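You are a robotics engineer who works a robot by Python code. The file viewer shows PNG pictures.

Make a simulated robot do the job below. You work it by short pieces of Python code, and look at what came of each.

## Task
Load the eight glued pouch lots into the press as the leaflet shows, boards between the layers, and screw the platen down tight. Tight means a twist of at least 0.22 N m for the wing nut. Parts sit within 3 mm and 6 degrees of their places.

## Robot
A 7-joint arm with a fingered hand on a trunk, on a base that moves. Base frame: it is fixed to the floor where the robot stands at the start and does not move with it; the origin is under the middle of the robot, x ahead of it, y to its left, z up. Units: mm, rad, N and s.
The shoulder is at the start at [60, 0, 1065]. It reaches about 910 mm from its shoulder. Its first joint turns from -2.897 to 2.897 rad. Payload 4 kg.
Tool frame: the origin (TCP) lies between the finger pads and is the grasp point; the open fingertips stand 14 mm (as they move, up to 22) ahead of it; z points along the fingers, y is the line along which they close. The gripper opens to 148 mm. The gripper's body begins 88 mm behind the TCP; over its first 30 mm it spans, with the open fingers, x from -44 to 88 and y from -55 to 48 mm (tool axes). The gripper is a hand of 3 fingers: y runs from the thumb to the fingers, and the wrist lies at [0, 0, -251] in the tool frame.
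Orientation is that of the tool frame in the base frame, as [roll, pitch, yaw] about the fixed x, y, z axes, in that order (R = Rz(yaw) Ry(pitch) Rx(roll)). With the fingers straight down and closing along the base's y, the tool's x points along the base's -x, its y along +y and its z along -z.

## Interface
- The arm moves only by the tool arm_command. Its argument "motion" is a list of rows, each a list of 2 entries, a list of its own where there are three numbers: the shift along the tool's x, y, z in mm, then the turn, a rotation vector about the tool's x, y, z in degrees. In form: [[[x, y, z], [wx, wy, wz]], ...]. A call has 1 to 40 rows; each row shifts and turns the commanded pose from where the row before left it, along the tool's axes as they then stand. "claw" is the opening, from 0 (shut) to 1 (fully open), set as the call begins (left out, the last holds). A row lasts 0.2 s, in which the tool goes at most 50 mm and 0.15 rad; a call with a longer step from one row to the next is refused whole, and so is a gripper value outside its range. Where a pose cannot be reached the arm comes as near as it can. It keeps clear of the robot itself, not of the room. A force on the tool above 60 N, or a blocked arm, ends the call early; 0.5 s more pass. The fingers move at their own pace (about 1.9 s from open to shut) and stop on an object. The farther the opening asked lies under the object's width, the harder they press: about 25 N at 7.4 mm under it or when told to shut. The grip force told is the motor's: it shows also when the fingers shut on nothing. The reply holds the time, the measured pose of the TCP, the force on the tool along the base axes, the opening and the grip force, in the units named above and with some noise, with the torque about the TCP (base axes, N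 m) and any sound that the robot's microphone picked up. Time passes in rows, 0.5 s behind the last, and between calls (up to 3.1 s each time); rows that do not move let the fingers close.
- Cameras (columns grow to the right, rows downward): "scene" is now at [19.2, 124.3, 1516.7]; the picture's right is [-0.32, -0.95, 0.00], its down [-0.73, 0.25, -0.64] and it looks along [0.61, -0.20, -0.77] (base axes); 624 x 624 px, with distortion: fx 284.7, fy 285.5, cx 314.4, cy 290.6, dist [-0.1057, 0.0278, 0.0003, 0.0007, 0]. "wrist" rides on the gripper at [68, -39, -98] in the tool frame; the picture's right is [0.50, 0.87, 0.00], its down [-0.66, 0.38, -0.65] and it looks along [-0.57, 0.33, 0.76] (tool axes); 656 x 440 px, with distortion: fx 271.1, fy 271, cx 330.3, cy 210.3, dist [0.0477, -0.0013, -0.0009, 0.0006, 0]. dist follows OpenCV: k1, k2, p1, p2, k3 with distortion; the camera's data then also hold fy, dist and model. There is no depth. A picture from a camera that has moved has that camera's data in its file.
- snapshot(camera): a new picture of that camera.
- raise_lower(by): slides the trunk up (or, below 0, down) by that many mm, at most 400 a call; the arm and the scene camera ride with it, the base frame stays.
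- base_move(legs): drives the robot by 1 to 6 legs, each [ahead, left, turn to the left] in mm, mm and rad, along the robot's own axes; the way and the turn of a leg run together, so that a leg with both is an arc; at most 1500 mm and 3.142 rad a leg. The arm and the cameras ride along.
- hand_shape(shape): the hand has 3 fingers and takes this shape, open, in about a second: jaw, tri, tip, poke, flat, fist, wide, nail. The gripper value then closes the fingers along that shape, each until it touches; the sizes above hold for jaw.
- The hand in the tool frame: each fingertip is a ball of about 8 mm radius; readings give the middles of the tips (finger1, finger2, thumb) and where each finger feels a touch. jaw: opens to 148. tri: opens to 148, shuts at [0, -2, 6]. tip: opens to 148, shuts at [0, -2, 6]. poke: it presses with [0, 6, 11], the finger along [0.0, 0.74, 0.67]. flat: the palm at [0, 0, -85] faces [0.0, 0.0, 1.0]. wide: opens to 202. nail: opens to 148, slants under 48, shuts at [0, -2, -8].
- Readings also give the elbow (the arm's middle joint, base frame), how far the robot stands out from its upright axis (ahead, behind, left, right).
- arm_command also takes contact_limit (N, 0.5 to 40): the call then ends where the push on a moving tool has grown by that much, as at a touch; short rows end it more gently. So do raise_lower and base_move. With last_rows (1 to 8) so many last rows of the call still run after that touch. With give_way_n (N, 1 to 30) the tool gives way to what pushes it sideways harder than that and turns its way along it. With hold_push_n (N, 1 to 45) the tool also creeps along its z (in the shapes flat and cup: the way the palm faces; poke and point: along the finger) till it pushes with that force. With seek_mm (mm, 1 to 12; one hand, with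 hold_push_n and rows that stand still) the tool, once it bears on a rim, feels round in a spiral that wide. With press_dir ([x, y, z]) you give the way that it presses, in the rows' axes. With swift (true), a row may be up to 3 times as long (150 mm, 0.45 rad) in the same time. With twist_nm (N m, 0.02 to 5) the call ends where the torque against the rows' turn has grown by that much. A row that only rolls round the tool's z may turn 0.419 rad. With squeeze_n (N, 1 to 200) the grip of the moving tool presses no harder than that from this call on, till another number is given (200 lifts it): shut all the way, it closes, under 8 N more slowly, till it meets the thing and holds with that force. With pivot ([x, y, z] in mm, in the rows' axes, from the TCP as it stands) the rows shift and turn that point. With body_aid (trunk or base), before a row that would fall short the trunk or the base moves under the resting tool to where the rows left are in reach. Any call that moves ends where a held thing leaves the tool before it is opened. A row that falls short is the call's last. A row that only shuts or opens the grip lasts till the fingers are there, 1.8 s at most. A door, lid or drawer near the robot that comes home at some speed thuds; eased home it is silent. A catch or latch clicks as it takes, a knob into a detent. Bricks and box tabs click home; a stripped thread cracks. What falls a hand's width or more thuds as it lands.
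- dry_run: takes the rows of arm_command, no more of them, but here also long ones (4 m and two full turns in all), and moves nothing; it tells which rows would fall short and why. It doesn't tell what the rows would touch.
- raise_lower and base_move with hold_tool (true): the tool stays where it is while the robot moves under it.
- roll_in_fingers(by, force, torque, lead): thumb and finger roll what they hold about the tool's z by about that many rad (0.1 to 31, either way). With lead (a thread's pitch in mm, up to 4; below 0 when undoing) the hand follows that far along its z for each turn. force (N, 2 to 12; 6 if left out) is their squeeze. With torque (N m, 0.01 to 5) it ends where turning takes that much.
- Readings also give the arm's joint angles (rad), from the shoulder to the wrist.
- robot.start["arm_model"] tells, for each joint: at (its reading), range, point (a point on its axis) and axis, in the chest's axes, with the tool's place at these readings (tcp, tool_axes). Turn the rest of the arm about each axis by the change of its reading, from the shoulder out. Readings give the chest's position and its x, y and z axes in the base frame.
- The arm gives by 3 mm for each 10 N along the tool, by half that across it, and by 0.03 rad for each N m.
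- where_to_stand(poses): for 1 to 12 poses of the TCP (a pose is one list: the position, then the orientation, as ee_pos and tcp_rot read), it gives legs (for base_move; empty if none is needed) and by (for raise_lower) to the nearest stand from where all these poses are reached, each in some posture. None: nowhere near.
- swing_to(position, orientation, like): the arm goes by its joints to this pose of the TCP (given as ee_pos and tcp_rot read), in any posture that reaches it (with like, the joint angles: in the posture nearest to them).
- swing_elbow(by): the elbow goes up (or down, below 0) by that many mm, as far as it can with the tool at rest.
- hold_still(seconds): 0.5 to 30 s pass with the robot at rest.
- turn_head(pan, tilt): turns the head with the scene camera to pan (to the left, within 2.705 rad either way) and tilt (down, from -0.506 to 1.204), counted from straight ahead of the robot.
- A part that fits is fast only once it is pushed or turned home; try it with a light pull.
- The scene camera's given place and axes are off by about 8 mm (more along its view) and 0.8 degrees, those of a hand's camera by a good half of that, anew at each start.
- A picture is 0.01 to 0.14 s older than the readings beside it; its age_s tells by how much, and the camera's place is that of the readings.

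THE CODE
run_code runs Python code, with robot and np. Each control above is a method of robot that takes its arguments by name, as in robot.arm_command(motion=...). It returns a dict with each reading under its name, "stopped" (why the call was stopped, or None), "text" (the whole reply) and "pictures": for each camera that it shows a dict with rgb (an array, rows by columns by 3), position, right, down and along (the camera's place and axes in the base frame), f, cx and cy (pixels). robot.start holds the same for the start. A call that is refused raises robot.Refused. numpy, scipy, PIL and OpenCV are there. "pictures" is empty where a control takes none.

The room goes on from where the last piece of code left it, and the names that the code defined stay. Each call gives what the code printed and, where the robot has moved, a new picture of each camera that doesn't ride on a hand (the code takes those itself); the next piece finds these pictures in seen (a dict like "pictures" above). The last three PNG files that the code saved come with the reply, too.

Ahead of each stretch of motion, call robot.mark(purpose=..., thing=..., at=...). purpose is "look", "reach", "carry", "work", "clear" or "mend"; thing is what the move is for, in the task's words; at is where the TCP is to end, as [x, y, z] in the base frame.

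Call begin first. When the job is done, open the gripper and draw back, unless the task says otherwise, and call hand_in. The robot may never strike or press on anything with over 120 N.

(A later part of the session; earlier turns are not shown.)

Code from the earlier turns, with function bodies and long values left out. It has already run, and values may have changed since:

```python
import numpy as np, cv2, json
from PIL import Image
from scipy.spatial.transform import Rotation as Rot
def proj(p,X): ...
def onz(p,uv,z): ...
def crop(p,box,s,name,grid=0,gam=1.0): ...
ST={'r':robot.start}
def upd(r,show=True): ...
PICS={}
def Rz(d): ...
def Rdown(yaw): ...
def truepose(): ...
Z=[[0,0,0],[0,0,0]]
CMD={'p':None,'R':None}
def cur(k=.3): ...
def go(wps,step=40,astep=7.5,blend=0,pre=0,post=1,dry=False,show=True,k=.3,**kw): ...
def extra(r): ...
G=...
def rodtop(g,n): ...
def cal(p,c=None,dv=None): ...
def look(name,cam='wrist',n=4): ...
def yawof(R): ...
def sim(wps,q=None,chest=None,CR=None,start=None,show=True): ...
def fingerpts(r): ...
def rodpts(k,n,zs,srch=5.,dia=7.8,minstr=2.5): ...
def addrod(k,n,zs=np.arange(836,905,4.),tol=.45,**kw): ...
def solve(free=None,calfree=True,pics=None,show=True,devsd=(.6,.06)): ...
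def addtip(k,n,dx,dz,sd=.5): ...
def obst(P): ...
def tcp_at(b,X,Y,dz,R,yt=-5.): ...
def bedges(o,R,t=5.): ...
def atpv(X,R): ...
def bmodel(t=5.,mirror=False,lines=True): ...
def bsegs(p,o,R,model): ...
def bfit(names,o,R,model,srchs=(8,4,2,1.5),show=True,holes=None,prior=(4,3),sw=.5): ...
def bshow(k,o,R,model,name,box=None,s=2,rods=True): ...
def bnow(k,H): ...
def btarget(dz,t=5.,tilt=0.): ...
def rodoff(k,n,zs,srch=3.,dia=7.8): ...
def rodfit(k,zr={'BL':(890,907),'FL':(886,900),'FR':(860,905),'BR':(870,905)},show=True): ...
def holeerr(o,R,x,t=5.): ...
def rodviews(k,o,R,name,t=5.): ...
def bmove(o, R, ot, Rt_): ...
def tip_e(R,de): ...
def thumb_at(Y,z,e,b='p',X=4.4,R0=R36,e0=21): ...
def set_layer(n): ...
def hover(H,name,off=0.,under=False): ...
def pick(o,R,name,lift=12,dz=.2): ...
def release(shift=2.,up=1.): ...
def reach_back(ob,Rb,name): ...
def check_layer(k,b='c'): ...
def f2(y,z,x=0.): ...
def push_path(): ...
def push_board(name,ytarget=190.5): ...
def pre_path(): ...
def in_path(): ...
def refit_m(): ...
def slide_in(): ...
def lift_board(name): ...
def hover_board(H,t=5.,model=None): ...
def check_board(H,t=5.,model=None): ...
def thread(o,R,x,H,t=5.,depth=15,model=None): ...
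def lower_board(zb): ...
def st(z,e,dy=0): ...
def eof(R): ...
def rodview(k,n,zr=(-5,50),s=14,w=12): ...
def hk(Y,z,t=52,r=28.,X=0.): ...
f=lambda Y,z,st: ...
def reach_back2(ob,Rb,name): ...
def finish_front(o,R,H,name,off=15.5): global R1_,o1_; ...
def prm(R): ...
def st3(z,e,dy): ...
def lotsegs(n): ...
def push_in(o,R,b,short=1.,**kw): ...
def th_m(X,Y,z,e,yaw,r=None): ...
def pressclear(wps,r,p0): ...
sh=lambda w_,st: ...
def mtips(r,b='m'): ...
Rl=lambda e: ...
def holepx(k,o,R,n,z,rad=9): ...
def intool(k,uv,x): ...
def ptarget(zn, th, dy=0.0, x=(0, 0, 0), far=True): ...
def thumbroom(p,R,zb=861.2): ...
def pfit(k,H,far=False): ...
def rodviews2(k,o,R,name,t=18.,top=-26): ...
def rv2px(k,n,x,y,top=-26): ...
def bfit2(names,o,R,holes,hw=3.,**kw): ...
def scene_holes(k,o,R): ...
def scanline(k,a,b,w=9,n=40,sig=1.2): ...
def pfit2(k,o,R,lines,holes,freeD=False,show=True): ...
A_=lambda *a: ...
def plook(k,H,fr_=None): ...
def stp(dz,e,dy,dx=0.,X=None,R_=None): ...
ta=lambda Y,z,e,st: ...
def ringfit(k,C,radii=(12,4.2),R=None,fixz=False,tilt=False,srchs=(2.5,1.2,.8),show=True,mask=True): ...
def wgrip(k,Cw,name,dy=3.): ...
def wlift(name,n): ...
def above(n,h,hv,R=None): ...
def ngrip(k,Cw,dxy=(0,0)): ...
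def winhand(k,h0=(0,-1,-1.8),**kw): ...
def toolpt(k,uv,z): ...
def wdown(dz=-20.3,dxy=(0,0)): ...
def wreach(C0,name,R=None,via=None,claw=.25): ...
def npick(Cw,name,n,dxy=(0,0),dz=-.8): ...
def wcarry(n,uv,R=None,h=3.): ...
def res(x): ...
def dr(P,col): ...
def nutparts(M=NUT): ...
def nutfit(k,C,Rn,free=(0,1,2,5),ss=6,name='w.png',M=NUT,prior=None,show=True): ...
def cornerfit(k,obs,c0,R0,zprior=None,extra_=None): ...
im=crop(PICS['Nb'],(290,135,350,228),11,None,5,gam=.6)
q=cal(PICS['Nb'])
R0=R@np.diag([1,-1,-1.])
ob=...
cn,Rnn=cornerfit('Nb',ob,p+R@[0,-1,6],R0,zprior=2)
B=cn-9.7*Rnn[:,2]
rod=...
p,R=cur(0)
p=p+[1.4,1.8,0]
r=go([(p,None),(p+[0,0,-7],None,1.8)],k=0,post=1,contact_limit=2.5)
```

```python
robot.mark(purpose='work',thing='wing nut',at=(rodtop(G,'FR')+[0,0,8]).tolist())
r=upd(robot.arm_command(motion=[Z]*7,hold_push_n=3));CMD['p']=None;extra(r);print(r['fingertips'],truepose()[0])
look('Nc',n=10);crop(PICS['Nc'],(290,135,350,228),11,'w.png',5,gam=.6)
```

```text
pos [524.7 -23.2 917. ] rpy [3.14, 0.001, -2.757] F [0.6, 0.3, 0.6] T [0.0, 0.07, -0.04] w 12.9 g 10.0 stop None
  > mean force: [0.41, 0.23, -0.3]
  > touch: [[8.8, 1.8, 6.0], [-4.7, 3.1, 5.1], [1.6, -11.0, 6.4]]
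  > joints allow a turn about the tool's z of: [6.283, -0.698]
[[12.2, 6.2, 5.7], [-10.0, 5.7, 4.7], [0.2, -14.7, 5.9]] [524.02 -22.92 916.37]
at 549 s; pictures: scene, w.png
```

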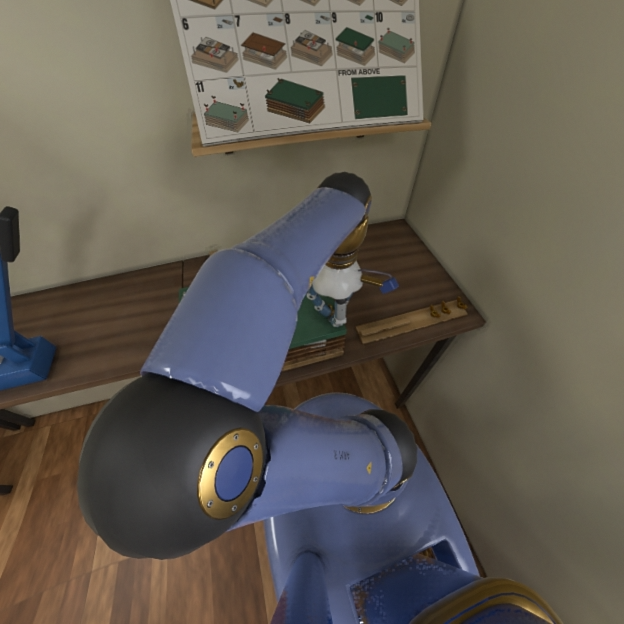

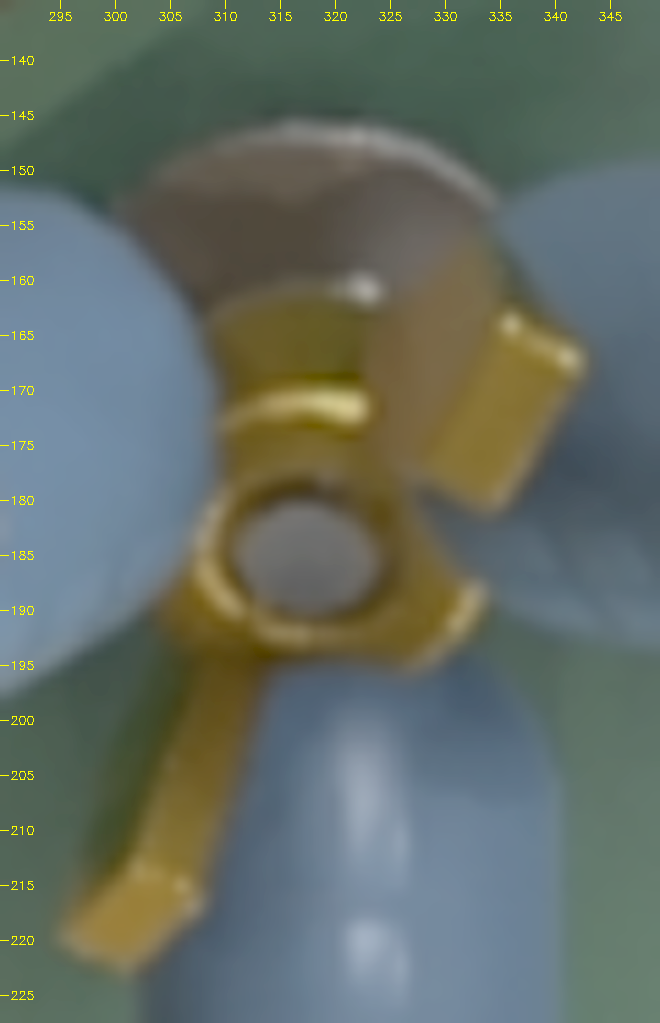

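```python
r=upd(robot.arm_command(motion=[Z]*7,hold_push_n=3));CMD['p']=None;extra(r);print(r['fingertips'],truepose()[0])
look('Nd',n=10);crop(PICS['Nd'],(290,135,350,228),11,'w.png',5,gam=.6)
```

```text
pos [523.6 -23.3 912.4] rpy [-3.141, 0.002, -2.757] F [0.7, 0.2, 3.2] T [-0.01, 0.0, 0.02] w 13.6 g 9.7 stop None
  > mean force: [1.16, 0.41, 0.31]
  > touch: [[7.6, 2.8, 5.3], [-6.8, 2.3, 5.2], [1.0, -10.2, 5.3]]
  > joints allow a turn about the tool's z of: [6.283, -0.698]
[[10.6, 5.9, 3.9], [-10.0, 5.7, 4.7], [0.7, -15.0, 4.6]] [524.98 -23.37 912.91]
at 550 s; pictures: scene, w.png
```

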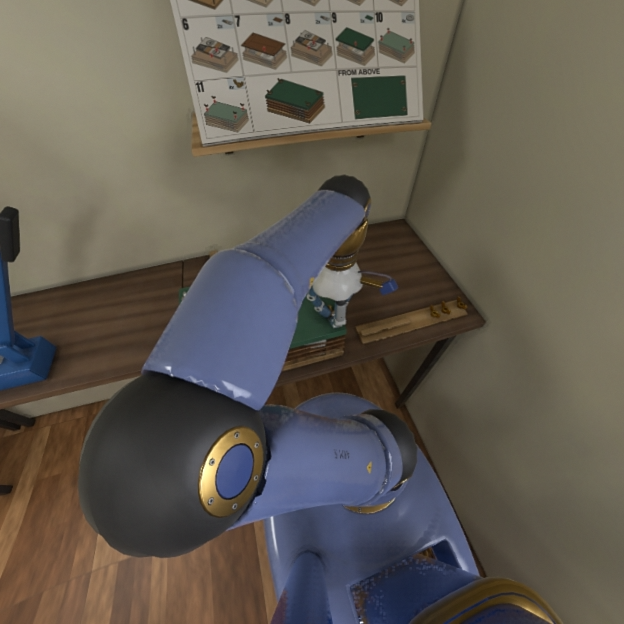

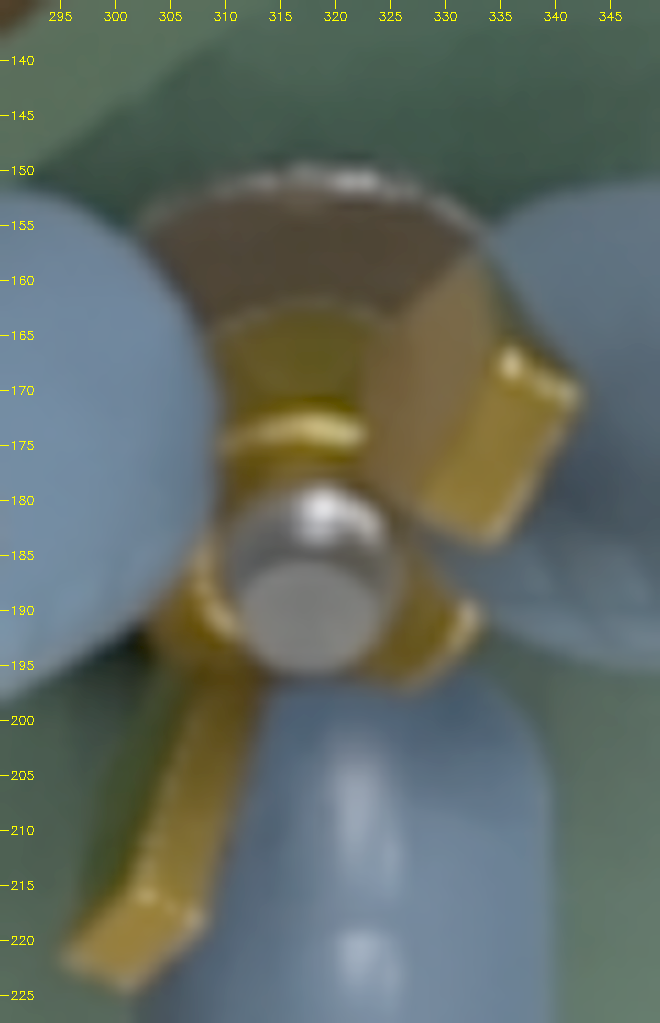

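```python
def turn(ang,n,pv=(0.1,-2.2,0),pre=0,post=0,**kw):
    rows=[Z]*pre+[[[0,0,0],[0,0,float(np.degrees(ang)/n)]]]*n+[Z]*post
    y0=yawof();r=upd(robot.arm_command(motion=rows,pivot=list(pv),**kw));CMD['p']=None;extra(r)
    print('  tips',r['fingertips'],'q',r['joint angles'],'yaw',y0,'->',yawof());return r
def yawof():
    R=Rot.from_euler('xyz',ST['r']['tcp_rot']).as_matrix();return round(float(np.degrees(np.arctan2(R[1,1],R[0,1]))),1)
try: r=turn(5.5,15,hold_push_n=3,twist_nm=.12)
except robot.Refused as e: print('refused',e)
look('Ne',n=10);crop(PICS['Ne'],(280,135,360,228),11,'w.png',5,gam=.6);print(PICS['Ne']['tcp'])
```

```text
pos [522.  -26.1 910.9] rpy [-3.14, -0.001, -1.978] F [-1.7, -4.8, 2.1] T [-0.02, 0.04, 0.02] w 12.9 g 10.2 stop None
  > touch: [[5.9, 2.5, 4.6], [-10.2, 1.5, 5.7], [-1.1, -9.0, 4.4]]
  > joints allow a turn about the tool's z of: [0.873, -6.109]
  tips [[11.0, 4.2, 5.4], [-10.4, 6.8, 4.4], [0.6, -14.3, 5.0]] q [-0.955, 1.401, -2.36, 2.238, 0.89, 2.028, 2.03] yaw 112.0 -> 156.7
[521.4  -24.55 911.38]
at 554 s; pictures: scene, w.png
```

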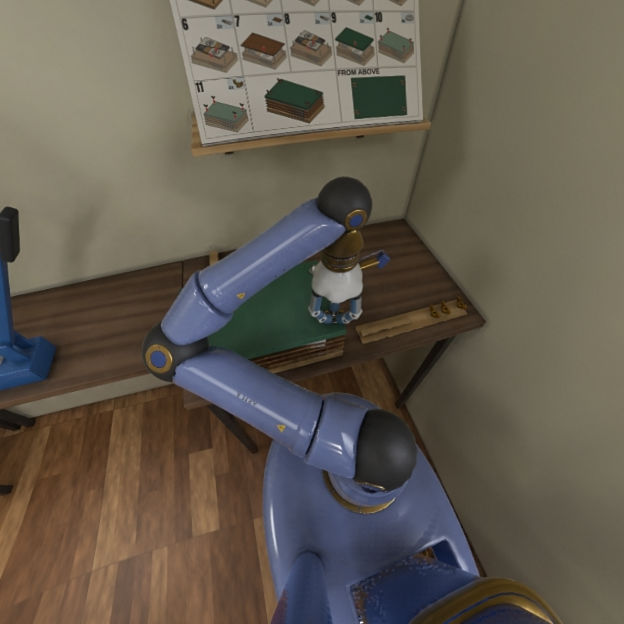

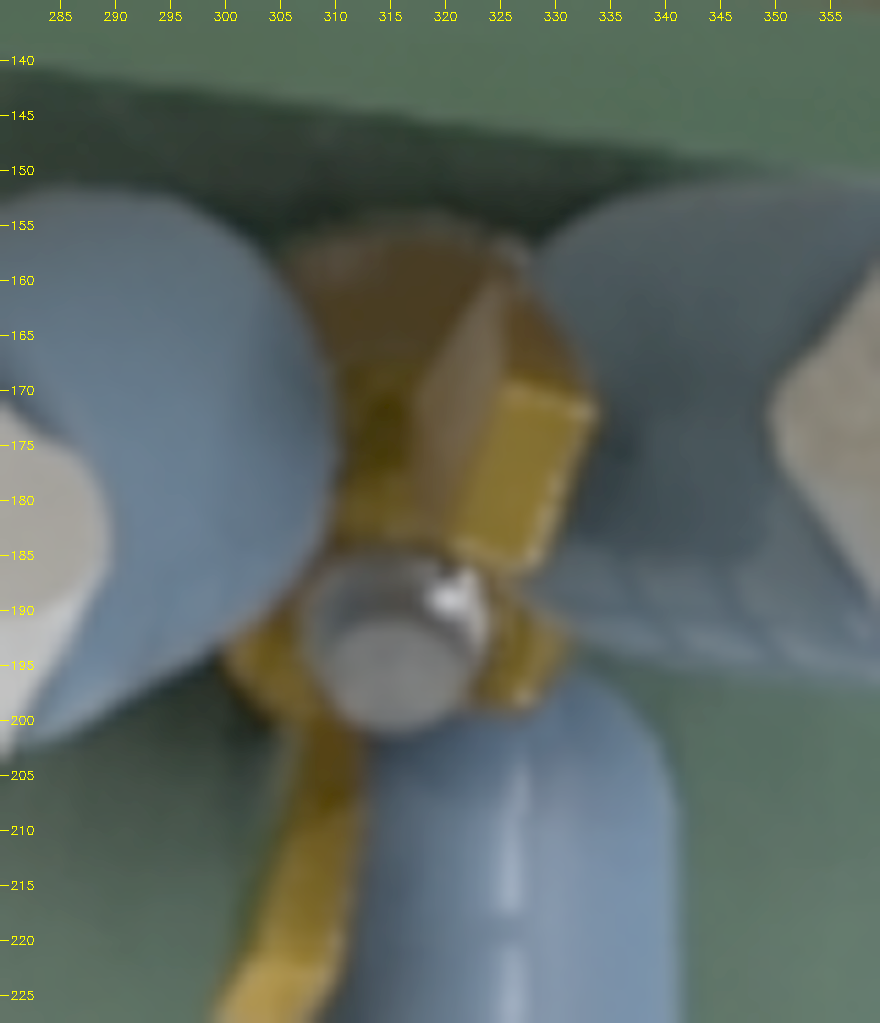

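```python
s_=robot.snapshot(camera='wrist');print(s_['text']);print(s_.keys())
look('Ne',n=12)
a=crop(PICS['Nd'],(295,142,340,208),11,None,5,gam=.55);b=crop(PICS['Ne'],(295,142,340,208),11,None,5,gam=.55);Image.fromarray(np.hstack([a,b])).save('w.png')
for k in('Nd','Ne'):
    q=cal(PICS[k]);X=rodtop(G,'FR');print(k,PICS[k]['tcp'],proj(q,X))
```

```text
taken
dict_keys(['stopped', 'text', 'taken', 'pictures'])
Nd [524.98 -23.37 912.91] [[319.48 187.4 ]]
Ne [521.4  -24.55 911.38] [[316.18 191.26]]
at 554 s; pictures: w.png
```

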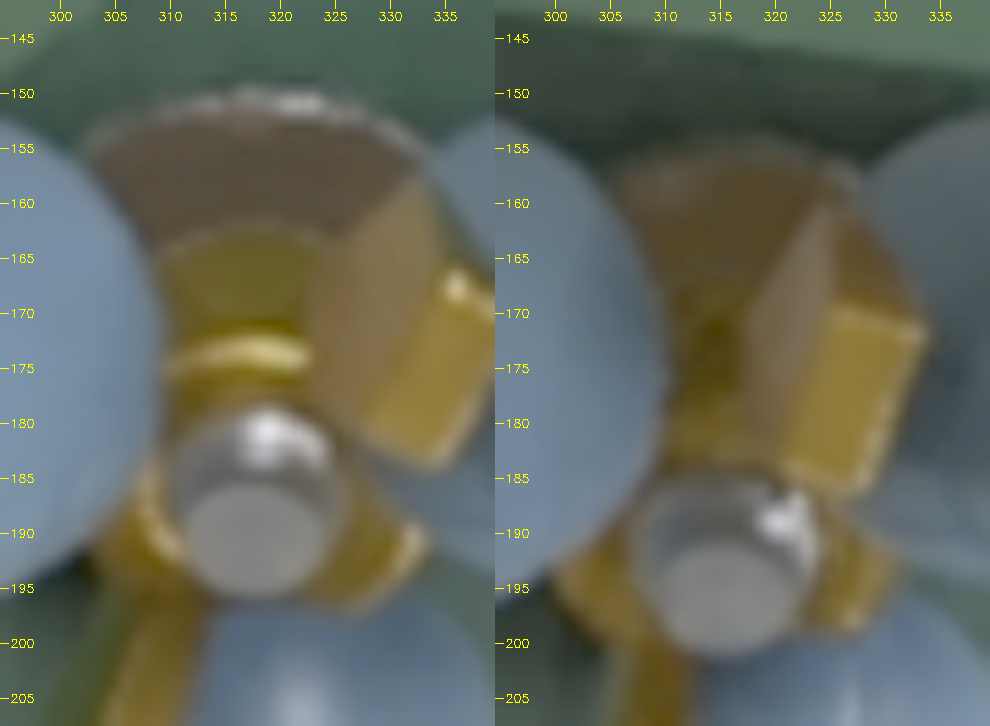

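```python
r=turn(.8,3,hold_push_n=5,twist_nm=.15,post=3,pre=1)
look('Nf',n=12)
a=crop(PICS['Ne'],(295,142,340,208),11,None,5,gam=.55);b=crop(PICS['Nf'],(295,142,340,208),11,None,5,gam=.55);Image.fromarray(np.hstack([a,b])).save('w.png');print(PICS['Nf']['tcp'])
```

```text
pos [522.4 -24.6 910. ] rpy [-3.139, 0.002, -2.777] F [-4.7, -1.4, 4.5] T [-0.01, 0.0, 0.02] w 14.4 g 10.0 stop None
  > mean force: [-4.68, -1.88, 4.65]
  > touch: [[6.2, 2.3, 4.8], [-8.8, 2.6, 4.9], [-0.8, -10.6, 5.1]]
  > joints allow a turn about the tool's z of: [0.0, -6.283]
  tips [[11.3, 4.6, 4.7], [-10.1, 5.4, 5.7], [0.6, -14.3, 5.0]] q [-0.96, 1.405, -2.358, 2.239, 0.894, 2.03, 2.834] yaw 156.7 -> 110.9
[522.26 -23.86 910.4 ]
at 555 s; pictures: scene, w.png
```

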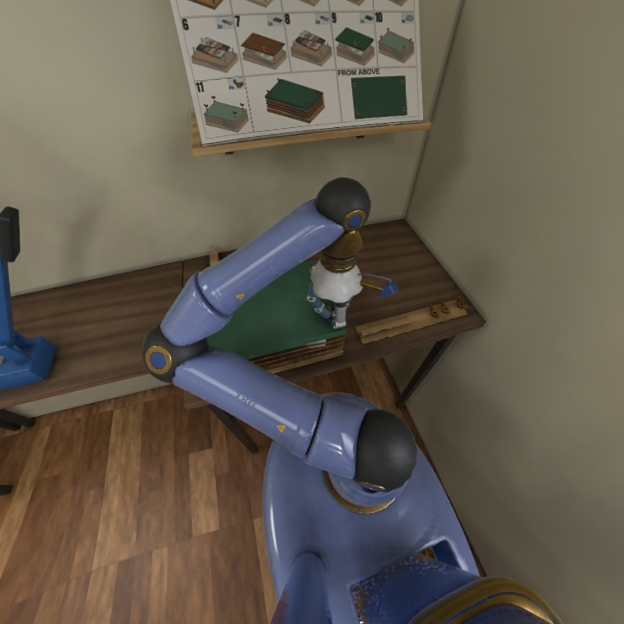

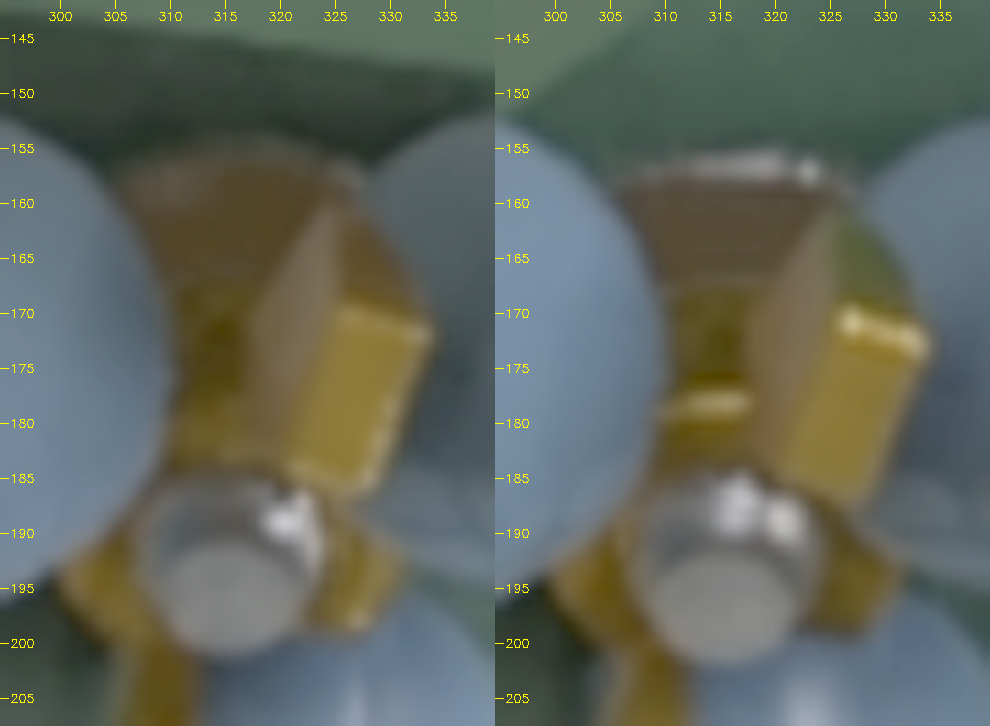

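```python
r=upd(robot.arm_command(motion=[[[0,0,-1.6],[0,0,0]]]*4+[Z]*3));extra(r);print(r['fingertips'])
look('Ng2',n=12)
a=crop(PICS['Nd'],(295,142,340,208),11,None,5,gam=.55);b=crop(PICS['Ng2'],(295,142,340,208),11,None,5,gam=.55);Image.fromarray(np.hstack([a,b])).save('w.png');print(PICS['Ng2']['tcp'])
```

```text
pos [521.3 -23.9 911.9] rpy [-3.139, -0.001, -2.784] F [-5.5, -2.6, -11.0] T [-0.01, 0.05, 0.02] w 13.9 g 9.7 stop None
  > mean force: [-4.97, -2.7, -9.66]
  > touch: [[6.5, 1.6, 4.7], [-10.2, 1.9, 4.7], [-1.2, -8.7, 4.9]]
  > joints allow a turn about the tool's z of: [0.0, -6.283]
[[11.3, 4.6, 4.7], [-11.3, 7.3, 4.8], [0.6, -14.3, 5.0]]
[523.05 -22.9  912.37]
at 557 s; pictures: scene, w.png
```

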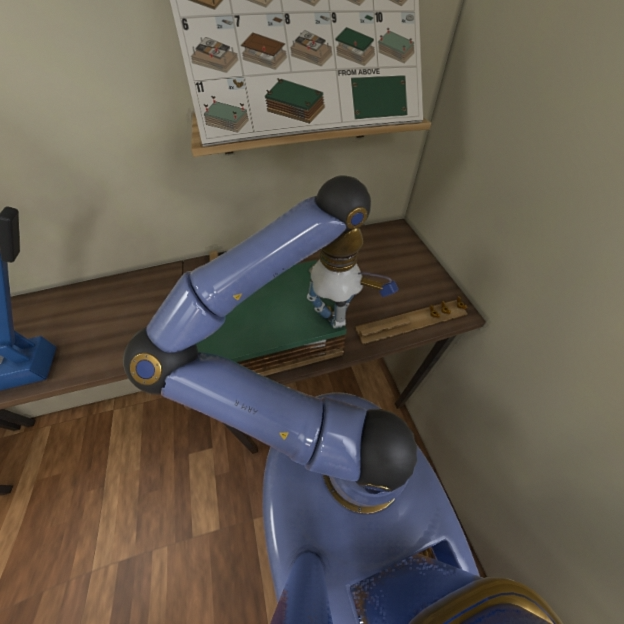

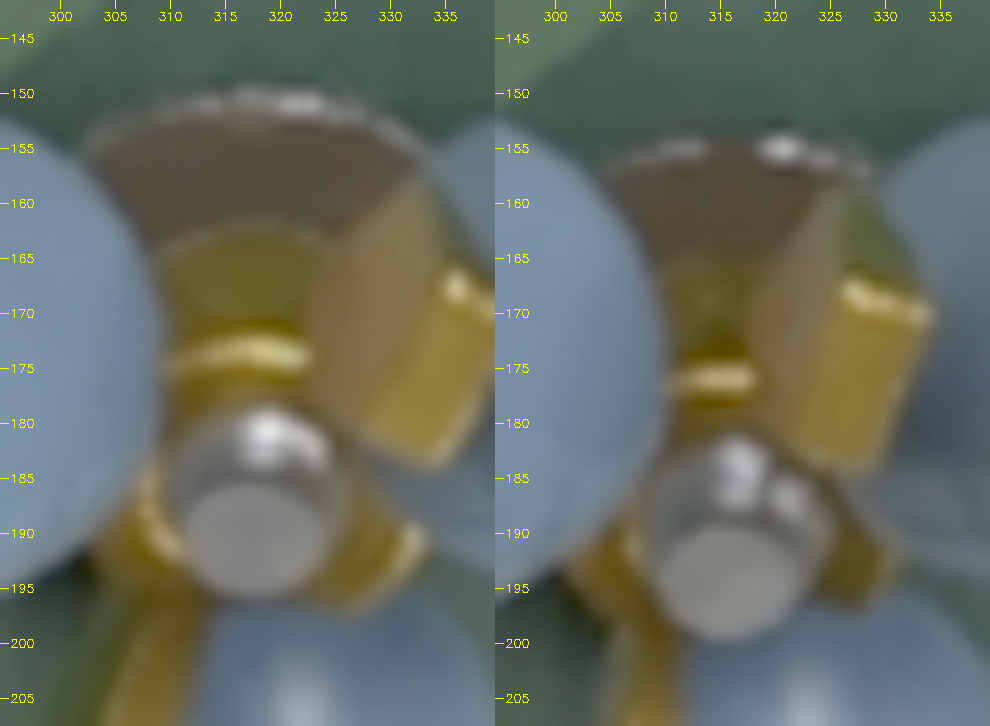

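```python
def back(ang,n,dz=0.,pv=(0.1,-2.2,0),claw=.34,post=1):
    rows=[[[0,0,dz],[0,0,0]],Z]+[[[0,0,0],[0,0,-float(np.degrees(ang)/n)]]]*n+[Z]*post
    r=upd(robot.arm_command(motion=rows,pivot=list(pv),claw=claw));CMD['p']=None;extra(r);print('  q',r['joint angles'],'yaw',yawof());return r
r=back(6.283,16,dz=3.7)
look('Nh',n=10);crop(PICS['Nh'],(275,135,365,230),10,'w.png',5,gam=.6);print(PICS['Nh']['tcp'],r['fingertips'])
```

```text
pos [524.4 -22.5 910.8] rpy [-3.141, 0.002, -2.765] F [-0.5, 0.5, -0.6] T [-0.03, -0.02, -0.01] w 49.9 g 0.1 stop None
  > joints allow a turn about the tool's z of: [6.283, -0.698]
  q [-2.056, 0.429, -2.391, 2.232, 0.304, 1.246, -2.429] yaw 111.6
[524.94 -22.78 911.42] [[28.5, 16.2, 6.0], [-29.3, 17.2, 6.6], [-0.2, -33.5, 5.8]]
at 561 s; pictures: scene, w.png
```

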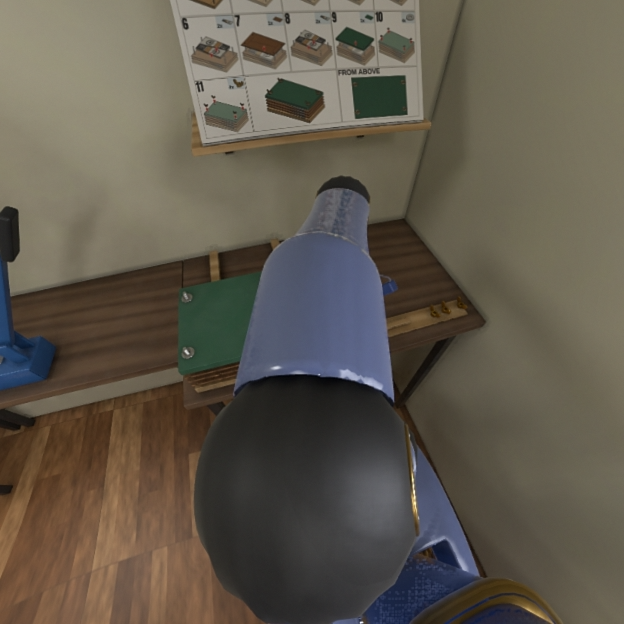

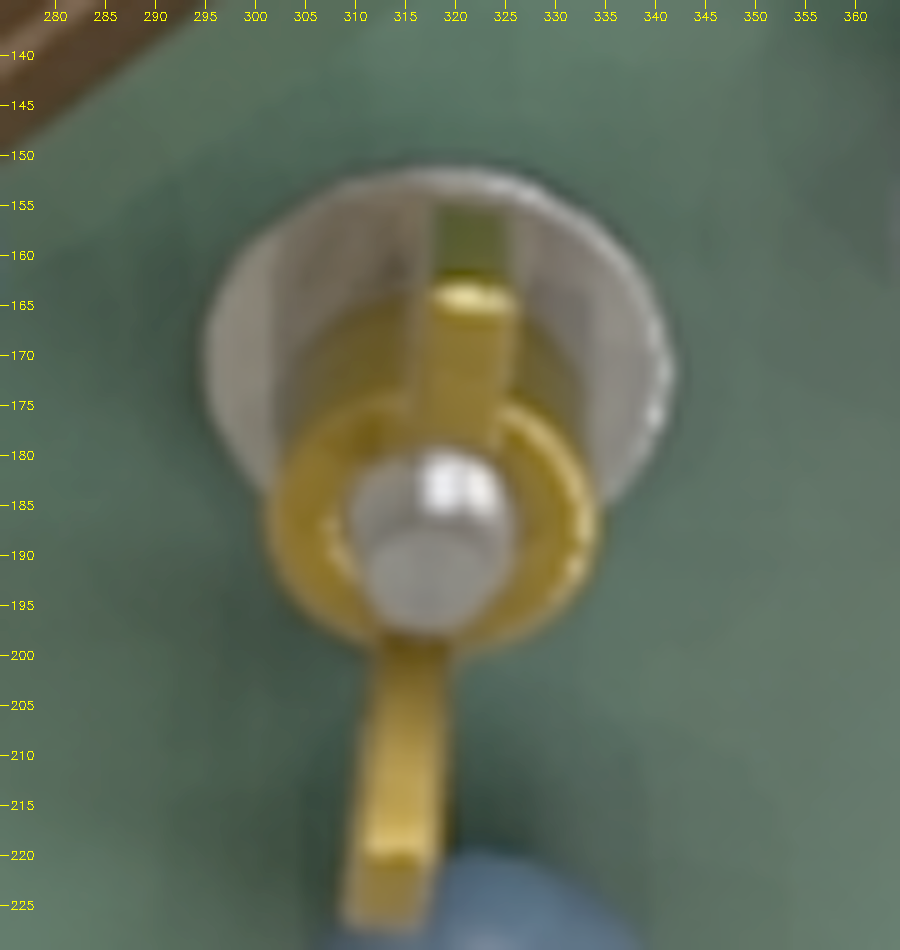

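```python
def ringpx(k,C,r,**kw):
    c,_=ringfit(k,C,radii=(r,),fixz=True,mask=False,show=False,srchs=kw.get('srchs',(1.5,.8,.5)));return c
def nutstate(k,n,yaw0=None,ztop=906.,tip=None,name='w.png'):
    q=cal(PICS[k]);p,R=PICS[k]['tcp'],PICS[k]['R'];X=rodtop(G,n)
    # coarse search of yaw by silhouette score, then fit
    a=q['rgb'].astype(float);sc=(np.minimum(a[...,0],a[...,1]*1.3)-a[...,2])/(a[...,0]+a[...,2]+8);S=np.clip((sc-.25)/.22,0,1).astype(np.float32)
    c0=np.r_[X[:2],ztop] if tip is None else np.r_[onz(q,[tip],X[2])[0][:2],ztop]
    best=[]
    for y in np.arange(0,180,2.):
        P=np.array([[s*r_,0,z] for s in(1,-1) for r_,z in[(13,9.5),(15,9),(17,8.5),(14,5),(16,4),(11,5)]])@Rz(y).T+c0;uv=proj(q,P).astype(np.float32)
        best.append(cv2.remap(cv2.GaussianBlur(S,(0,0),1.2),uv[None,:,0],uv[None,:,1],cv2.INTER_LINEAR).mean())
    y=2.*int(np.argmax(best))
    c,Rn=nutfit(k,c0,Rz(y),free=(0,1,5),name=name,show=False)
    y=np.degrees(np.arctan2(Rn[1,0],Rn[0,0]));xt=np.degrees(np.arctan2(R[1,0],R[0,0]))
    print(k,'nut at',c.round(2),'yaw %.1f'%y,'rel to tool x %.1f'%((y-xt+90)%180-90),'in tool',(R.T@(c-p)).round(2))
    return c,y
c,y=nutstate('Nh','FR',ztop=906.8)
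q=cal(PICS['Nh']);X=onz(q,[[317.3,192.3]],911.2)[0];print(X)
for z in(908,907,906,905):print(z,proj(q,np.r_[X[:2],z]))
print(proj(q,np.r_[X[:2],893.8]))
```

```text
Nh nut at [526.77 -23.61 906.8 ] yaw 44.8 rel to tool x 23.1 in tool [-1.39 -1.43  4.63]
[525.61 -24.62 911.2 ]
908 [[317.55 188.29]]
907 [[317.63 187.06]]
906 [[317.71 185.85]]
905 [[317.78 184.66]]
[[318.57 172.11]]
at 561 s; pictures: w.png
```

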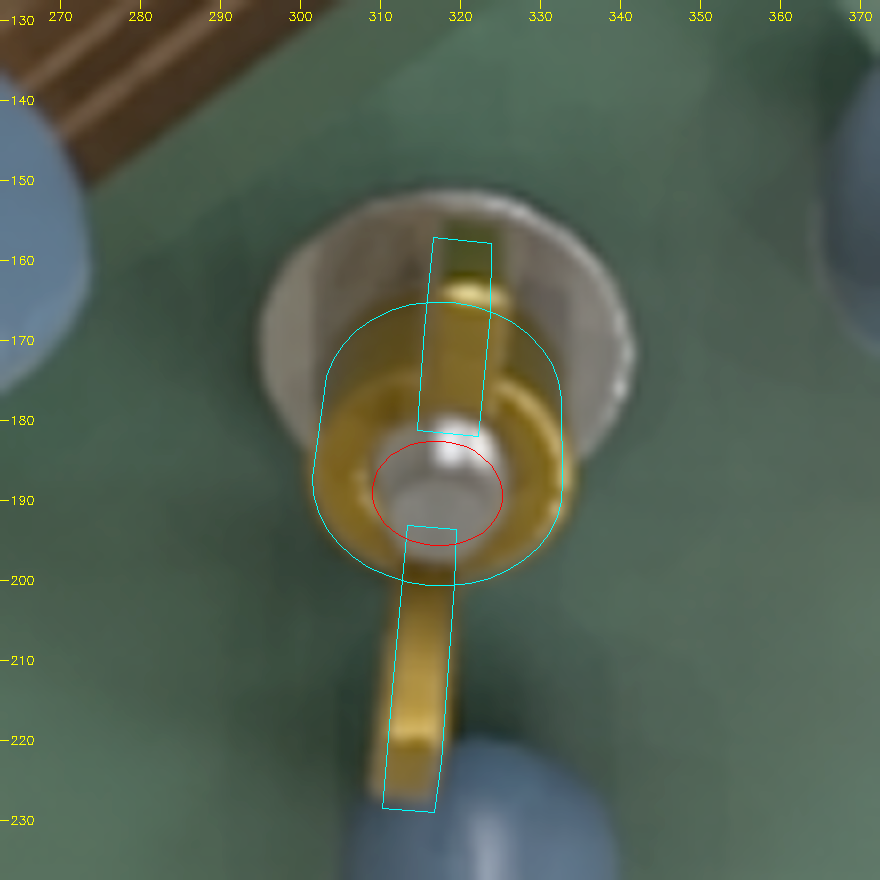

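```python
PV=(0.05,-1.9,0)
r=upd(robot.arm_command(motion=[[[0,0,0],[0,0,-22]]],pivot=list(PV)));extra(r)
r=turn(6.55,17,pv=PV,pre=3,post=2,claw=0,squeeze_n=8,twist_nm=.12)
look('Ni',n=10);crop(PICS['Ni'],(275,135,365,230),10,'w.png',5,gam=.6);print(PICS['Ni']['tcp'])
```

```text
pos [522.5 -24.  911.7] rpy [-3.139, 0.002, -2.392] F [0.8, -0.3, 0.2] T [0.03, -0.03, 0.02] w 49.9 g 0.0 stop None
  > joints allow a turn about the tool's z of: [6.283, -0.175]
pos [522.9 -21.9 911.8] rpy [-3.136, 0.002, -2.664] F [-2.9, -0.2, -0.1] T [-0.03, 0.0, 0.04] w 10.1 g 8.2 stop None
  > mean force: [-2.65, 0.87, -0.27]
  > touch: [[6.2, 1.7, 6.3], [-8.2, 2.0, 6.0], [-1.1, -11.2, 5.5]]
  > joints allow a turn about the tool's z of: [0.175, -6.283]
  tips [[10.5, 6.3, 5.3], [-8.7, 7.3, 5.6], [-0.2, -16.2, 5.4]] q [-1.112, 1.255, -2.285, 2.243, 0.855, 1.864, 2.871] yaw 132.9 -> 117.4
[523.02 -22.03 909.63]
at 567 s; pictures: scene, w.png
```

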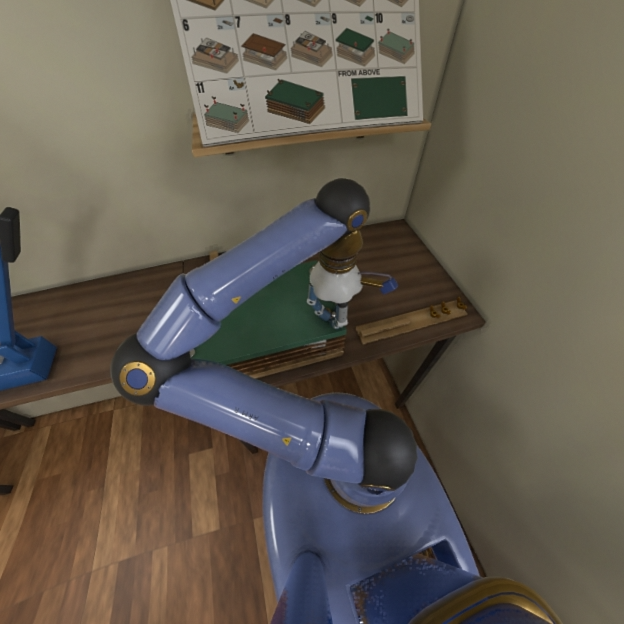

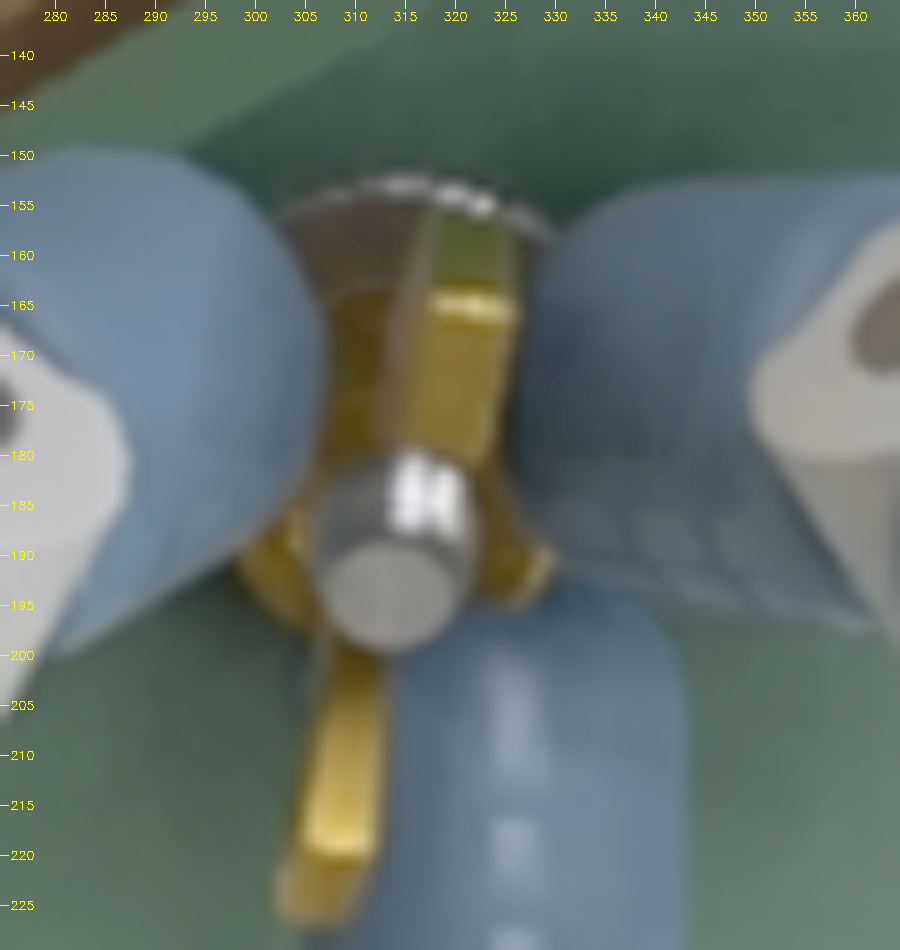

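```python
r=back(np.radians(381),16,dz=1.2,pv=PV)
look('Nh2',n=10);c,y=nutstate('Nh2','FR',ztop=905.8,name=None);crop(PICS['Nh2'],(275,135,365,230),10,'w.png',5,gam=.6);print(PICS['Nh2']['tcp'])
```

```text
pos [523.8 -23.7 911.9] rpy [3.141, -0.001, -2.29] F [-0.3, 0.6, 0.0] T [0.03, 0.0, 0.0] w 49.2 g 0.1 stop None
  > joints allow a turn about the tool's z of: [6.283, -0.175]
  q [-2.157, 0.391, -2.456, 2.234, 0.257, 1.227, -2.847] yaw 138.8
Nh2 nut at [525.03 -23.92 905.8 ] yaw 52.4 rel to tool x 3.6 in tool [-0.87 -0.82  4.97]
[523.83 -24.02 910.77]
at 571 s; pictures: scene, w.png
```

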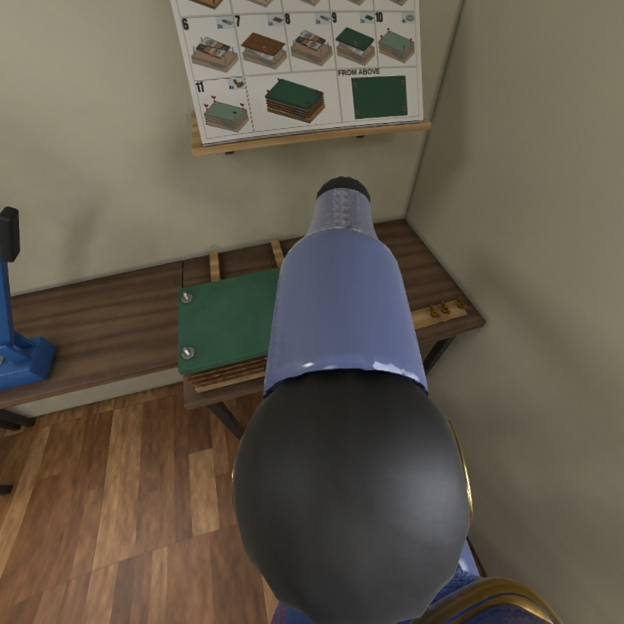

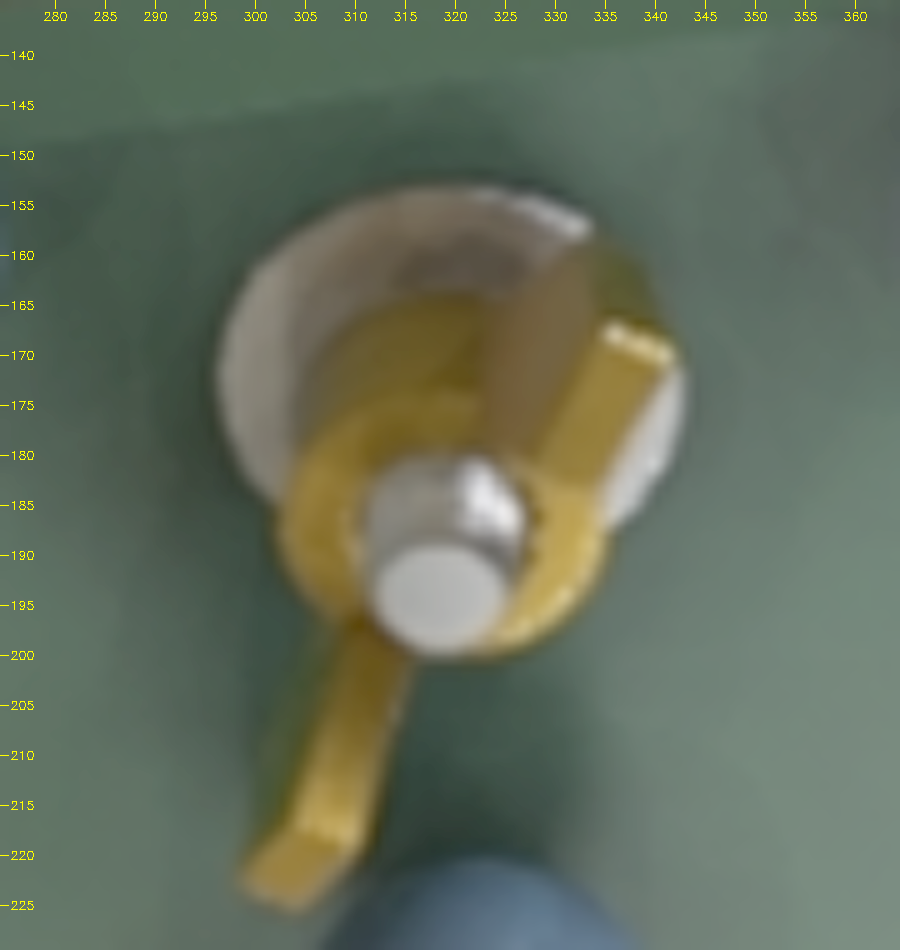

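```python
r=turn(6.6,17,pv=(-.2,-1.6,0),pre=3,post=2,claw=0,squeeze_n=8,twist_nm=.12)
look('Ni2',n=10);crop(PICS['Ni2'],(275,135,365,230),10,'w.png',5,gam=.6);print(PICS['Ni2']['tcp'])
```

```text
pos [521.5 -22.6 910.5] rpy [-3.137, 0.001, -2.611] F [-2.2, 3.4, -1.1] T [0.02, 0.0, 0.06] w 12.5 g 8.3 stop None
  > mean force: [-1.65, 3.06, -0.1]
  > touch: [[6.4, 1.5, 5.5], [-6.0, 3.9, 7.4], [0.5, -9.9, 5.8]]
  > joints allow a turn about the tool's z of: [0.175, -6.283]
  tips [[9.9, 5.5, 5.0], [-5.9, 8.4, 6.0], [-0.2, -16.1, 6.0]] q [-1.122, 1.239, -2.274, 2.243, 0.85, 1.848, 2.833] yaw 138.8 -> 120.4
[522.8  -22.01 909.49]
at 577 s; pictures: scene, w.png
```

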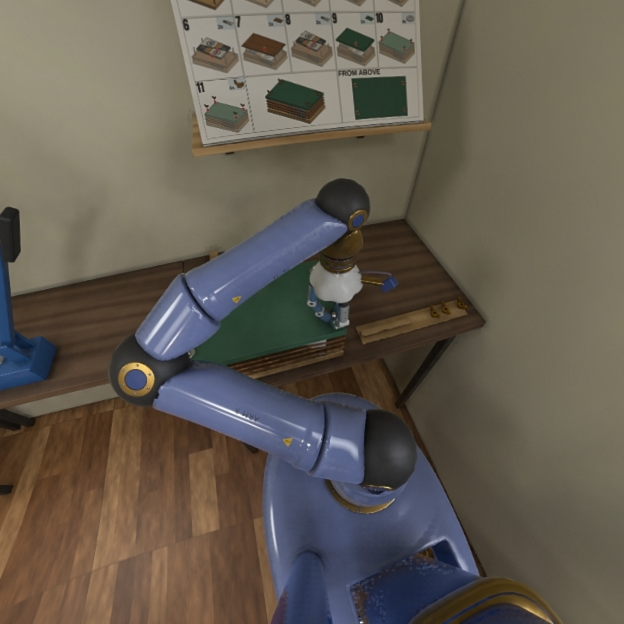

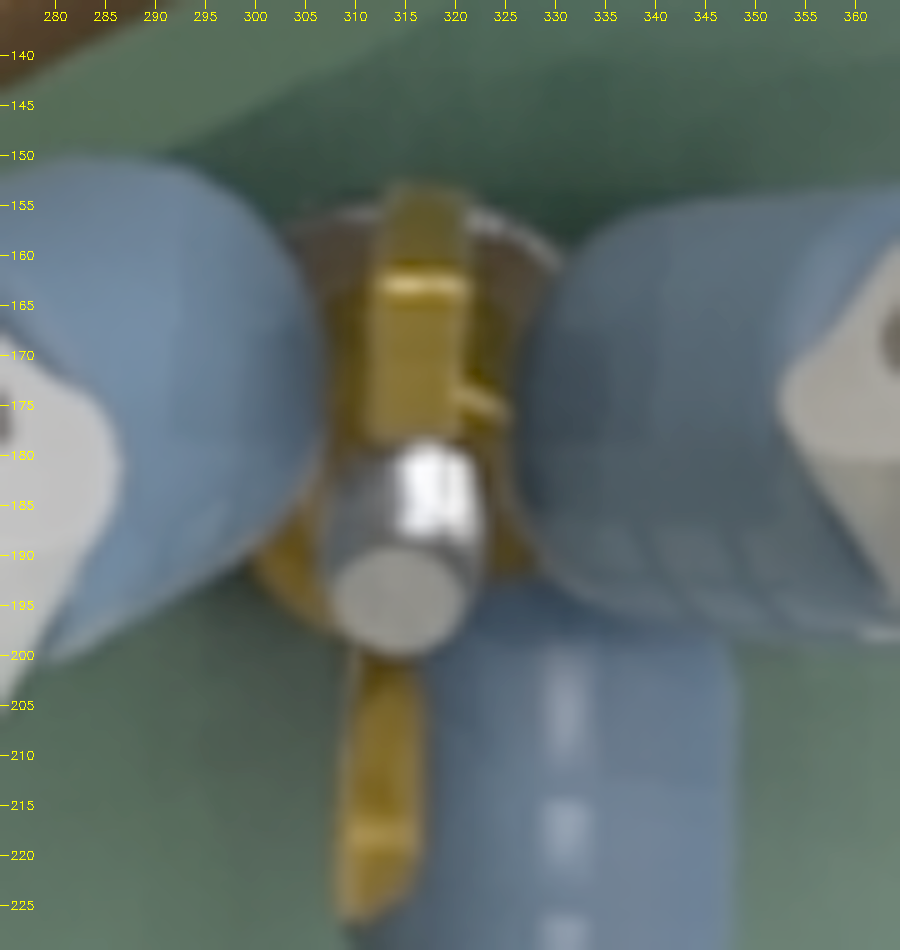

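```python
N2=np.array([517.8,-305.3,794.2]);Rg=Rdown(-91.5);T=N2+[0,0,6.3]+Rg@[0,1.5,0]
p,R=cur(0)
wps=[(p+[0,0,14],None,14),(p+[0,-6,30],None,16),(np.array([521,-130,940.]),Rdown(175)),(np.array([519,-260,905.]),Rdown(235)),(T+[0,2,60],Rg),(T+[0,0,23],None,20)]
q2=sim(wps)
for n,y0 in(('BL',178),('FL',178),('BR',145)):
    print(n);P=rodtop(G,n)+[0,0,19]
    q=sim([(np.array([520,-250,930.]),Rdown(-60)),(np.array([530,-150,950.]),Rdown(0)),((P+[530,-150,950])/2+[0,0,8],Rdown(y0/2)),(P,Rdown(y0))],q=q2,show=False)
    P=P-[0,0,19]
    q=sim([(P,Rdown(y0-a)) for a in(0,120,240,360,240,120,-5,120,240,365)],q=q)
```

```text
[523. -22. 923.] clear 79 rods err 0.0 q [-1.12  1.22 -2.3   2.21  0.83  1.87  2.84] elbow [ 428.  267. 1055.]
[523. -28. 939.] clear 87 rods err 0.2 q [-1.1   1.18 -2.32  2.17  0.8   1.88  2.83] elbow [ 431.  259. 1066.]
[ 521. -130.  940.] clear 95 rods err 0.1 q [-1.06  0.74 -2.13  2.09  0.61  1.52  1.97] elbow [ 402.  173. 1177.]
[ 519. -260.  905.] clear 131 rods err 0.3 q [-0.5   0.22 -1.46  1.94  0.24  1.19  1.13] elbow [ 356.    8. 1244.]
[ 518. -305.  860.] clear 106 rwall err 0.2 q [-0.04  0.34 -1.11  1.91  0.35  1.1   0.39] elbow [ 399.  -25. 1228.]
[ 518. -307.  824.] clear 104 rwall err 0.0 q [ 0.02  0.41 -1.06  1.97  0.42  1.01  0.32] elbow [ 418.  -33. 1219.]
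BL
[673. 263. 911.] clear 67 rods err 0.1 q [-0.95  0.42 -0.52  1.46  0.21  1.31 -2.69] elbow [ 382.  127. 1210.]
[673. 263. 911.] clear 67 rods err 0.0 q [-1.21  0.53 -0.94  1.46  0.43  1.37 -0.76] elbow [ 364.  169. 1195.]
[673. 263. 911.] clear 67 rods err 0.0 q [-1.38  0.78 -1.39  1.46  0.76  1.52  1.1 ] elbow [ 349.  232. 1151.]
[673. 263. 911.] clear 67 rods err 0.0 q [-1.37  1.15 -1.82  1.46  1.16  1.84  2.97] elbow [ 365.  292. 1062.]
[673. 263. 911.] clear 67 rods err 0.0 q [-1.4   0.9  -1.54  1.46  0.9   1.61  1.02] elbow [ 350.  256. 1125.]
[673. 263. 911.] clear 67 rods err 0.0 q [-1.3   0.62 -1.13  1.46  0.56  1.41 -0.85] elbow [ 356.  193. 1182.]
[673. 263. 911.] clear 67 rods err 0.0 q [-1.05  0.45 -0.66  1.46  0.28  1.32 -2.83] elbow [ 375.  140. 1207.]
[673. 263. 911.] clear 67 rods err 0.0 q [-1.3   0.62 -1.13  1.46  0.56  1.41 -0.85] elbow [ 356.  193. 1182.]
[673. 263. 911.] clear 67 rods err 0.0 q [-1.4   0.9  -1.54  1.46  0.9   1.61  1.02] elbow [ 350.  256. 1125.]
[673. 263. 911.] clear 67 rods err 9.3 q [-1.34  1.28 -1.96  1.5   1.29  1.95  2.97] elbow [ 375.  304. 1027.]
FL
[534. 268. 911.] clear 67 rods err 0.2 q [-1.38  0.09 -0.63  1.88  0.06  1.19 -2.37] elbow [ 302.   56. 1249.]
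[534. 268. 911.] clear 67 rods err 0.0 q [-1.51  0.1  -0.77  1.88  0.08  1.19 -0.3 ] elbow [ 299.   60. 1249.]
[534. 268. 911.] clear 67 rods err 0.0 q [-1.67  0.12 -0.96  1.88  0.11  1.19  1.76] elbow [ 293.   67. 1248.]
[534. 268. 911.] clear 67 rods err 0.0 q [-1.86  1.1  -1.96  1.88  0.99  1.76  3.  ] elbow [ 219.  293. 1082.]
[534. 268. 911.] clear 67 rods err 0.0 q [-2.02  0.63 -1.69  1.88  0.63  1.39  1.25] elbow [ 219.  192. 1192.]
[534. 268. 911.] clear 67 rods err 0.1 q [-1.89  0.19 -1.23  1.88  0.19  1.2  -0.41] elbow [ 278.   84. 1245.]
[534. 268. 911.] clear 67 rods err 0.0 q [-1.64  0.12 -0.92  1.88  0.1   1.19 -2.5 ] elbow [ 294.   65. 1248.]
[534. 268. 911.] clear 67 rods err 0.0 q [-1.89  0.19 -1.22  1.88  0.19  1.2  -0.41] elbow [ 279.   83. 1245.]
[534. 268. 911.] clear 67 rods err 0.1 q [-2.02  0.61 -1.68  1.88  0.62  1.38  1.26] elbow [ 220.  188. 1195.]
[534. 268. 911.] clear 67 rods err 0.0 q [-1.78  1.25 -2.06  1.88  1.09  1.9   3.  ] elbow [ 236.  315. 1040.]
BR
[663. -31. 911.] clear 22 ledge err 0.2 q [-0.79  0.22 -1.    1.81  0.2   1.22 -2.8 ] elbow [ 357.   47. 1240.]
[663. -31. 911.] clear 22 ledge err 0.1 q [-1.05  0.48 -1.48  1.81  0.5   1.31 -0.99] elbow [ 381.  122. 1213.]
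[663. -31. 911.] clear 22 ledge err 0.1 q [-0.99  0.96 -1.83  1.81  0.91  1.64  0.73] elbow [ 447.  208. 1118.]
[663. -31. 911.] clear 22 ledge err 0.0 q [-0.84  1.3  -2.08  1.81  1.16  1.97  2.63] elbow [ 507.  218. 1022.]
[663. -31. 911.] clear 22 ledge err 0.0 q [-0.99  0.96 -1.83  1.81  0.92  1.64  0.73] elbow [ 447.  209. 1117.]
[663. -31. 911.] clear 22 ledge err 0.1 q [-1.05  0.49 -1.48  1.81  0.51  1.32 -0.99] elbow [ 381.  124. 1212.]
[663. -31. 911.] clear 22 ledge err 0.1 q [-0.78  0.22 -0.99  1.81  0.19  1.22 -2.88] elbow [ 357.   45. 1241.]
[663. -31. 911.] clear 22 ledge err 0.1 q [-1.05  0.48 -1.47  1.81  0.5   1.31 -0.99] elbow [ 380.  122. 1213.]
[663. -31. 911.] clear 22 ledge err 0.1 q [-0.99  0.96 -1.83  1.81  0.91  1.64  0.73] elbow [ 447.  208. 1118.]
[663. -31. 911.] clear 22 ledge err 0.0 q [-0.83  1.32 -2.08  1.81  1.17  1.99  2.71] elbow [ 509.  218. 1019.]
at 577 s; pictures: none, as the robot has not moved
```

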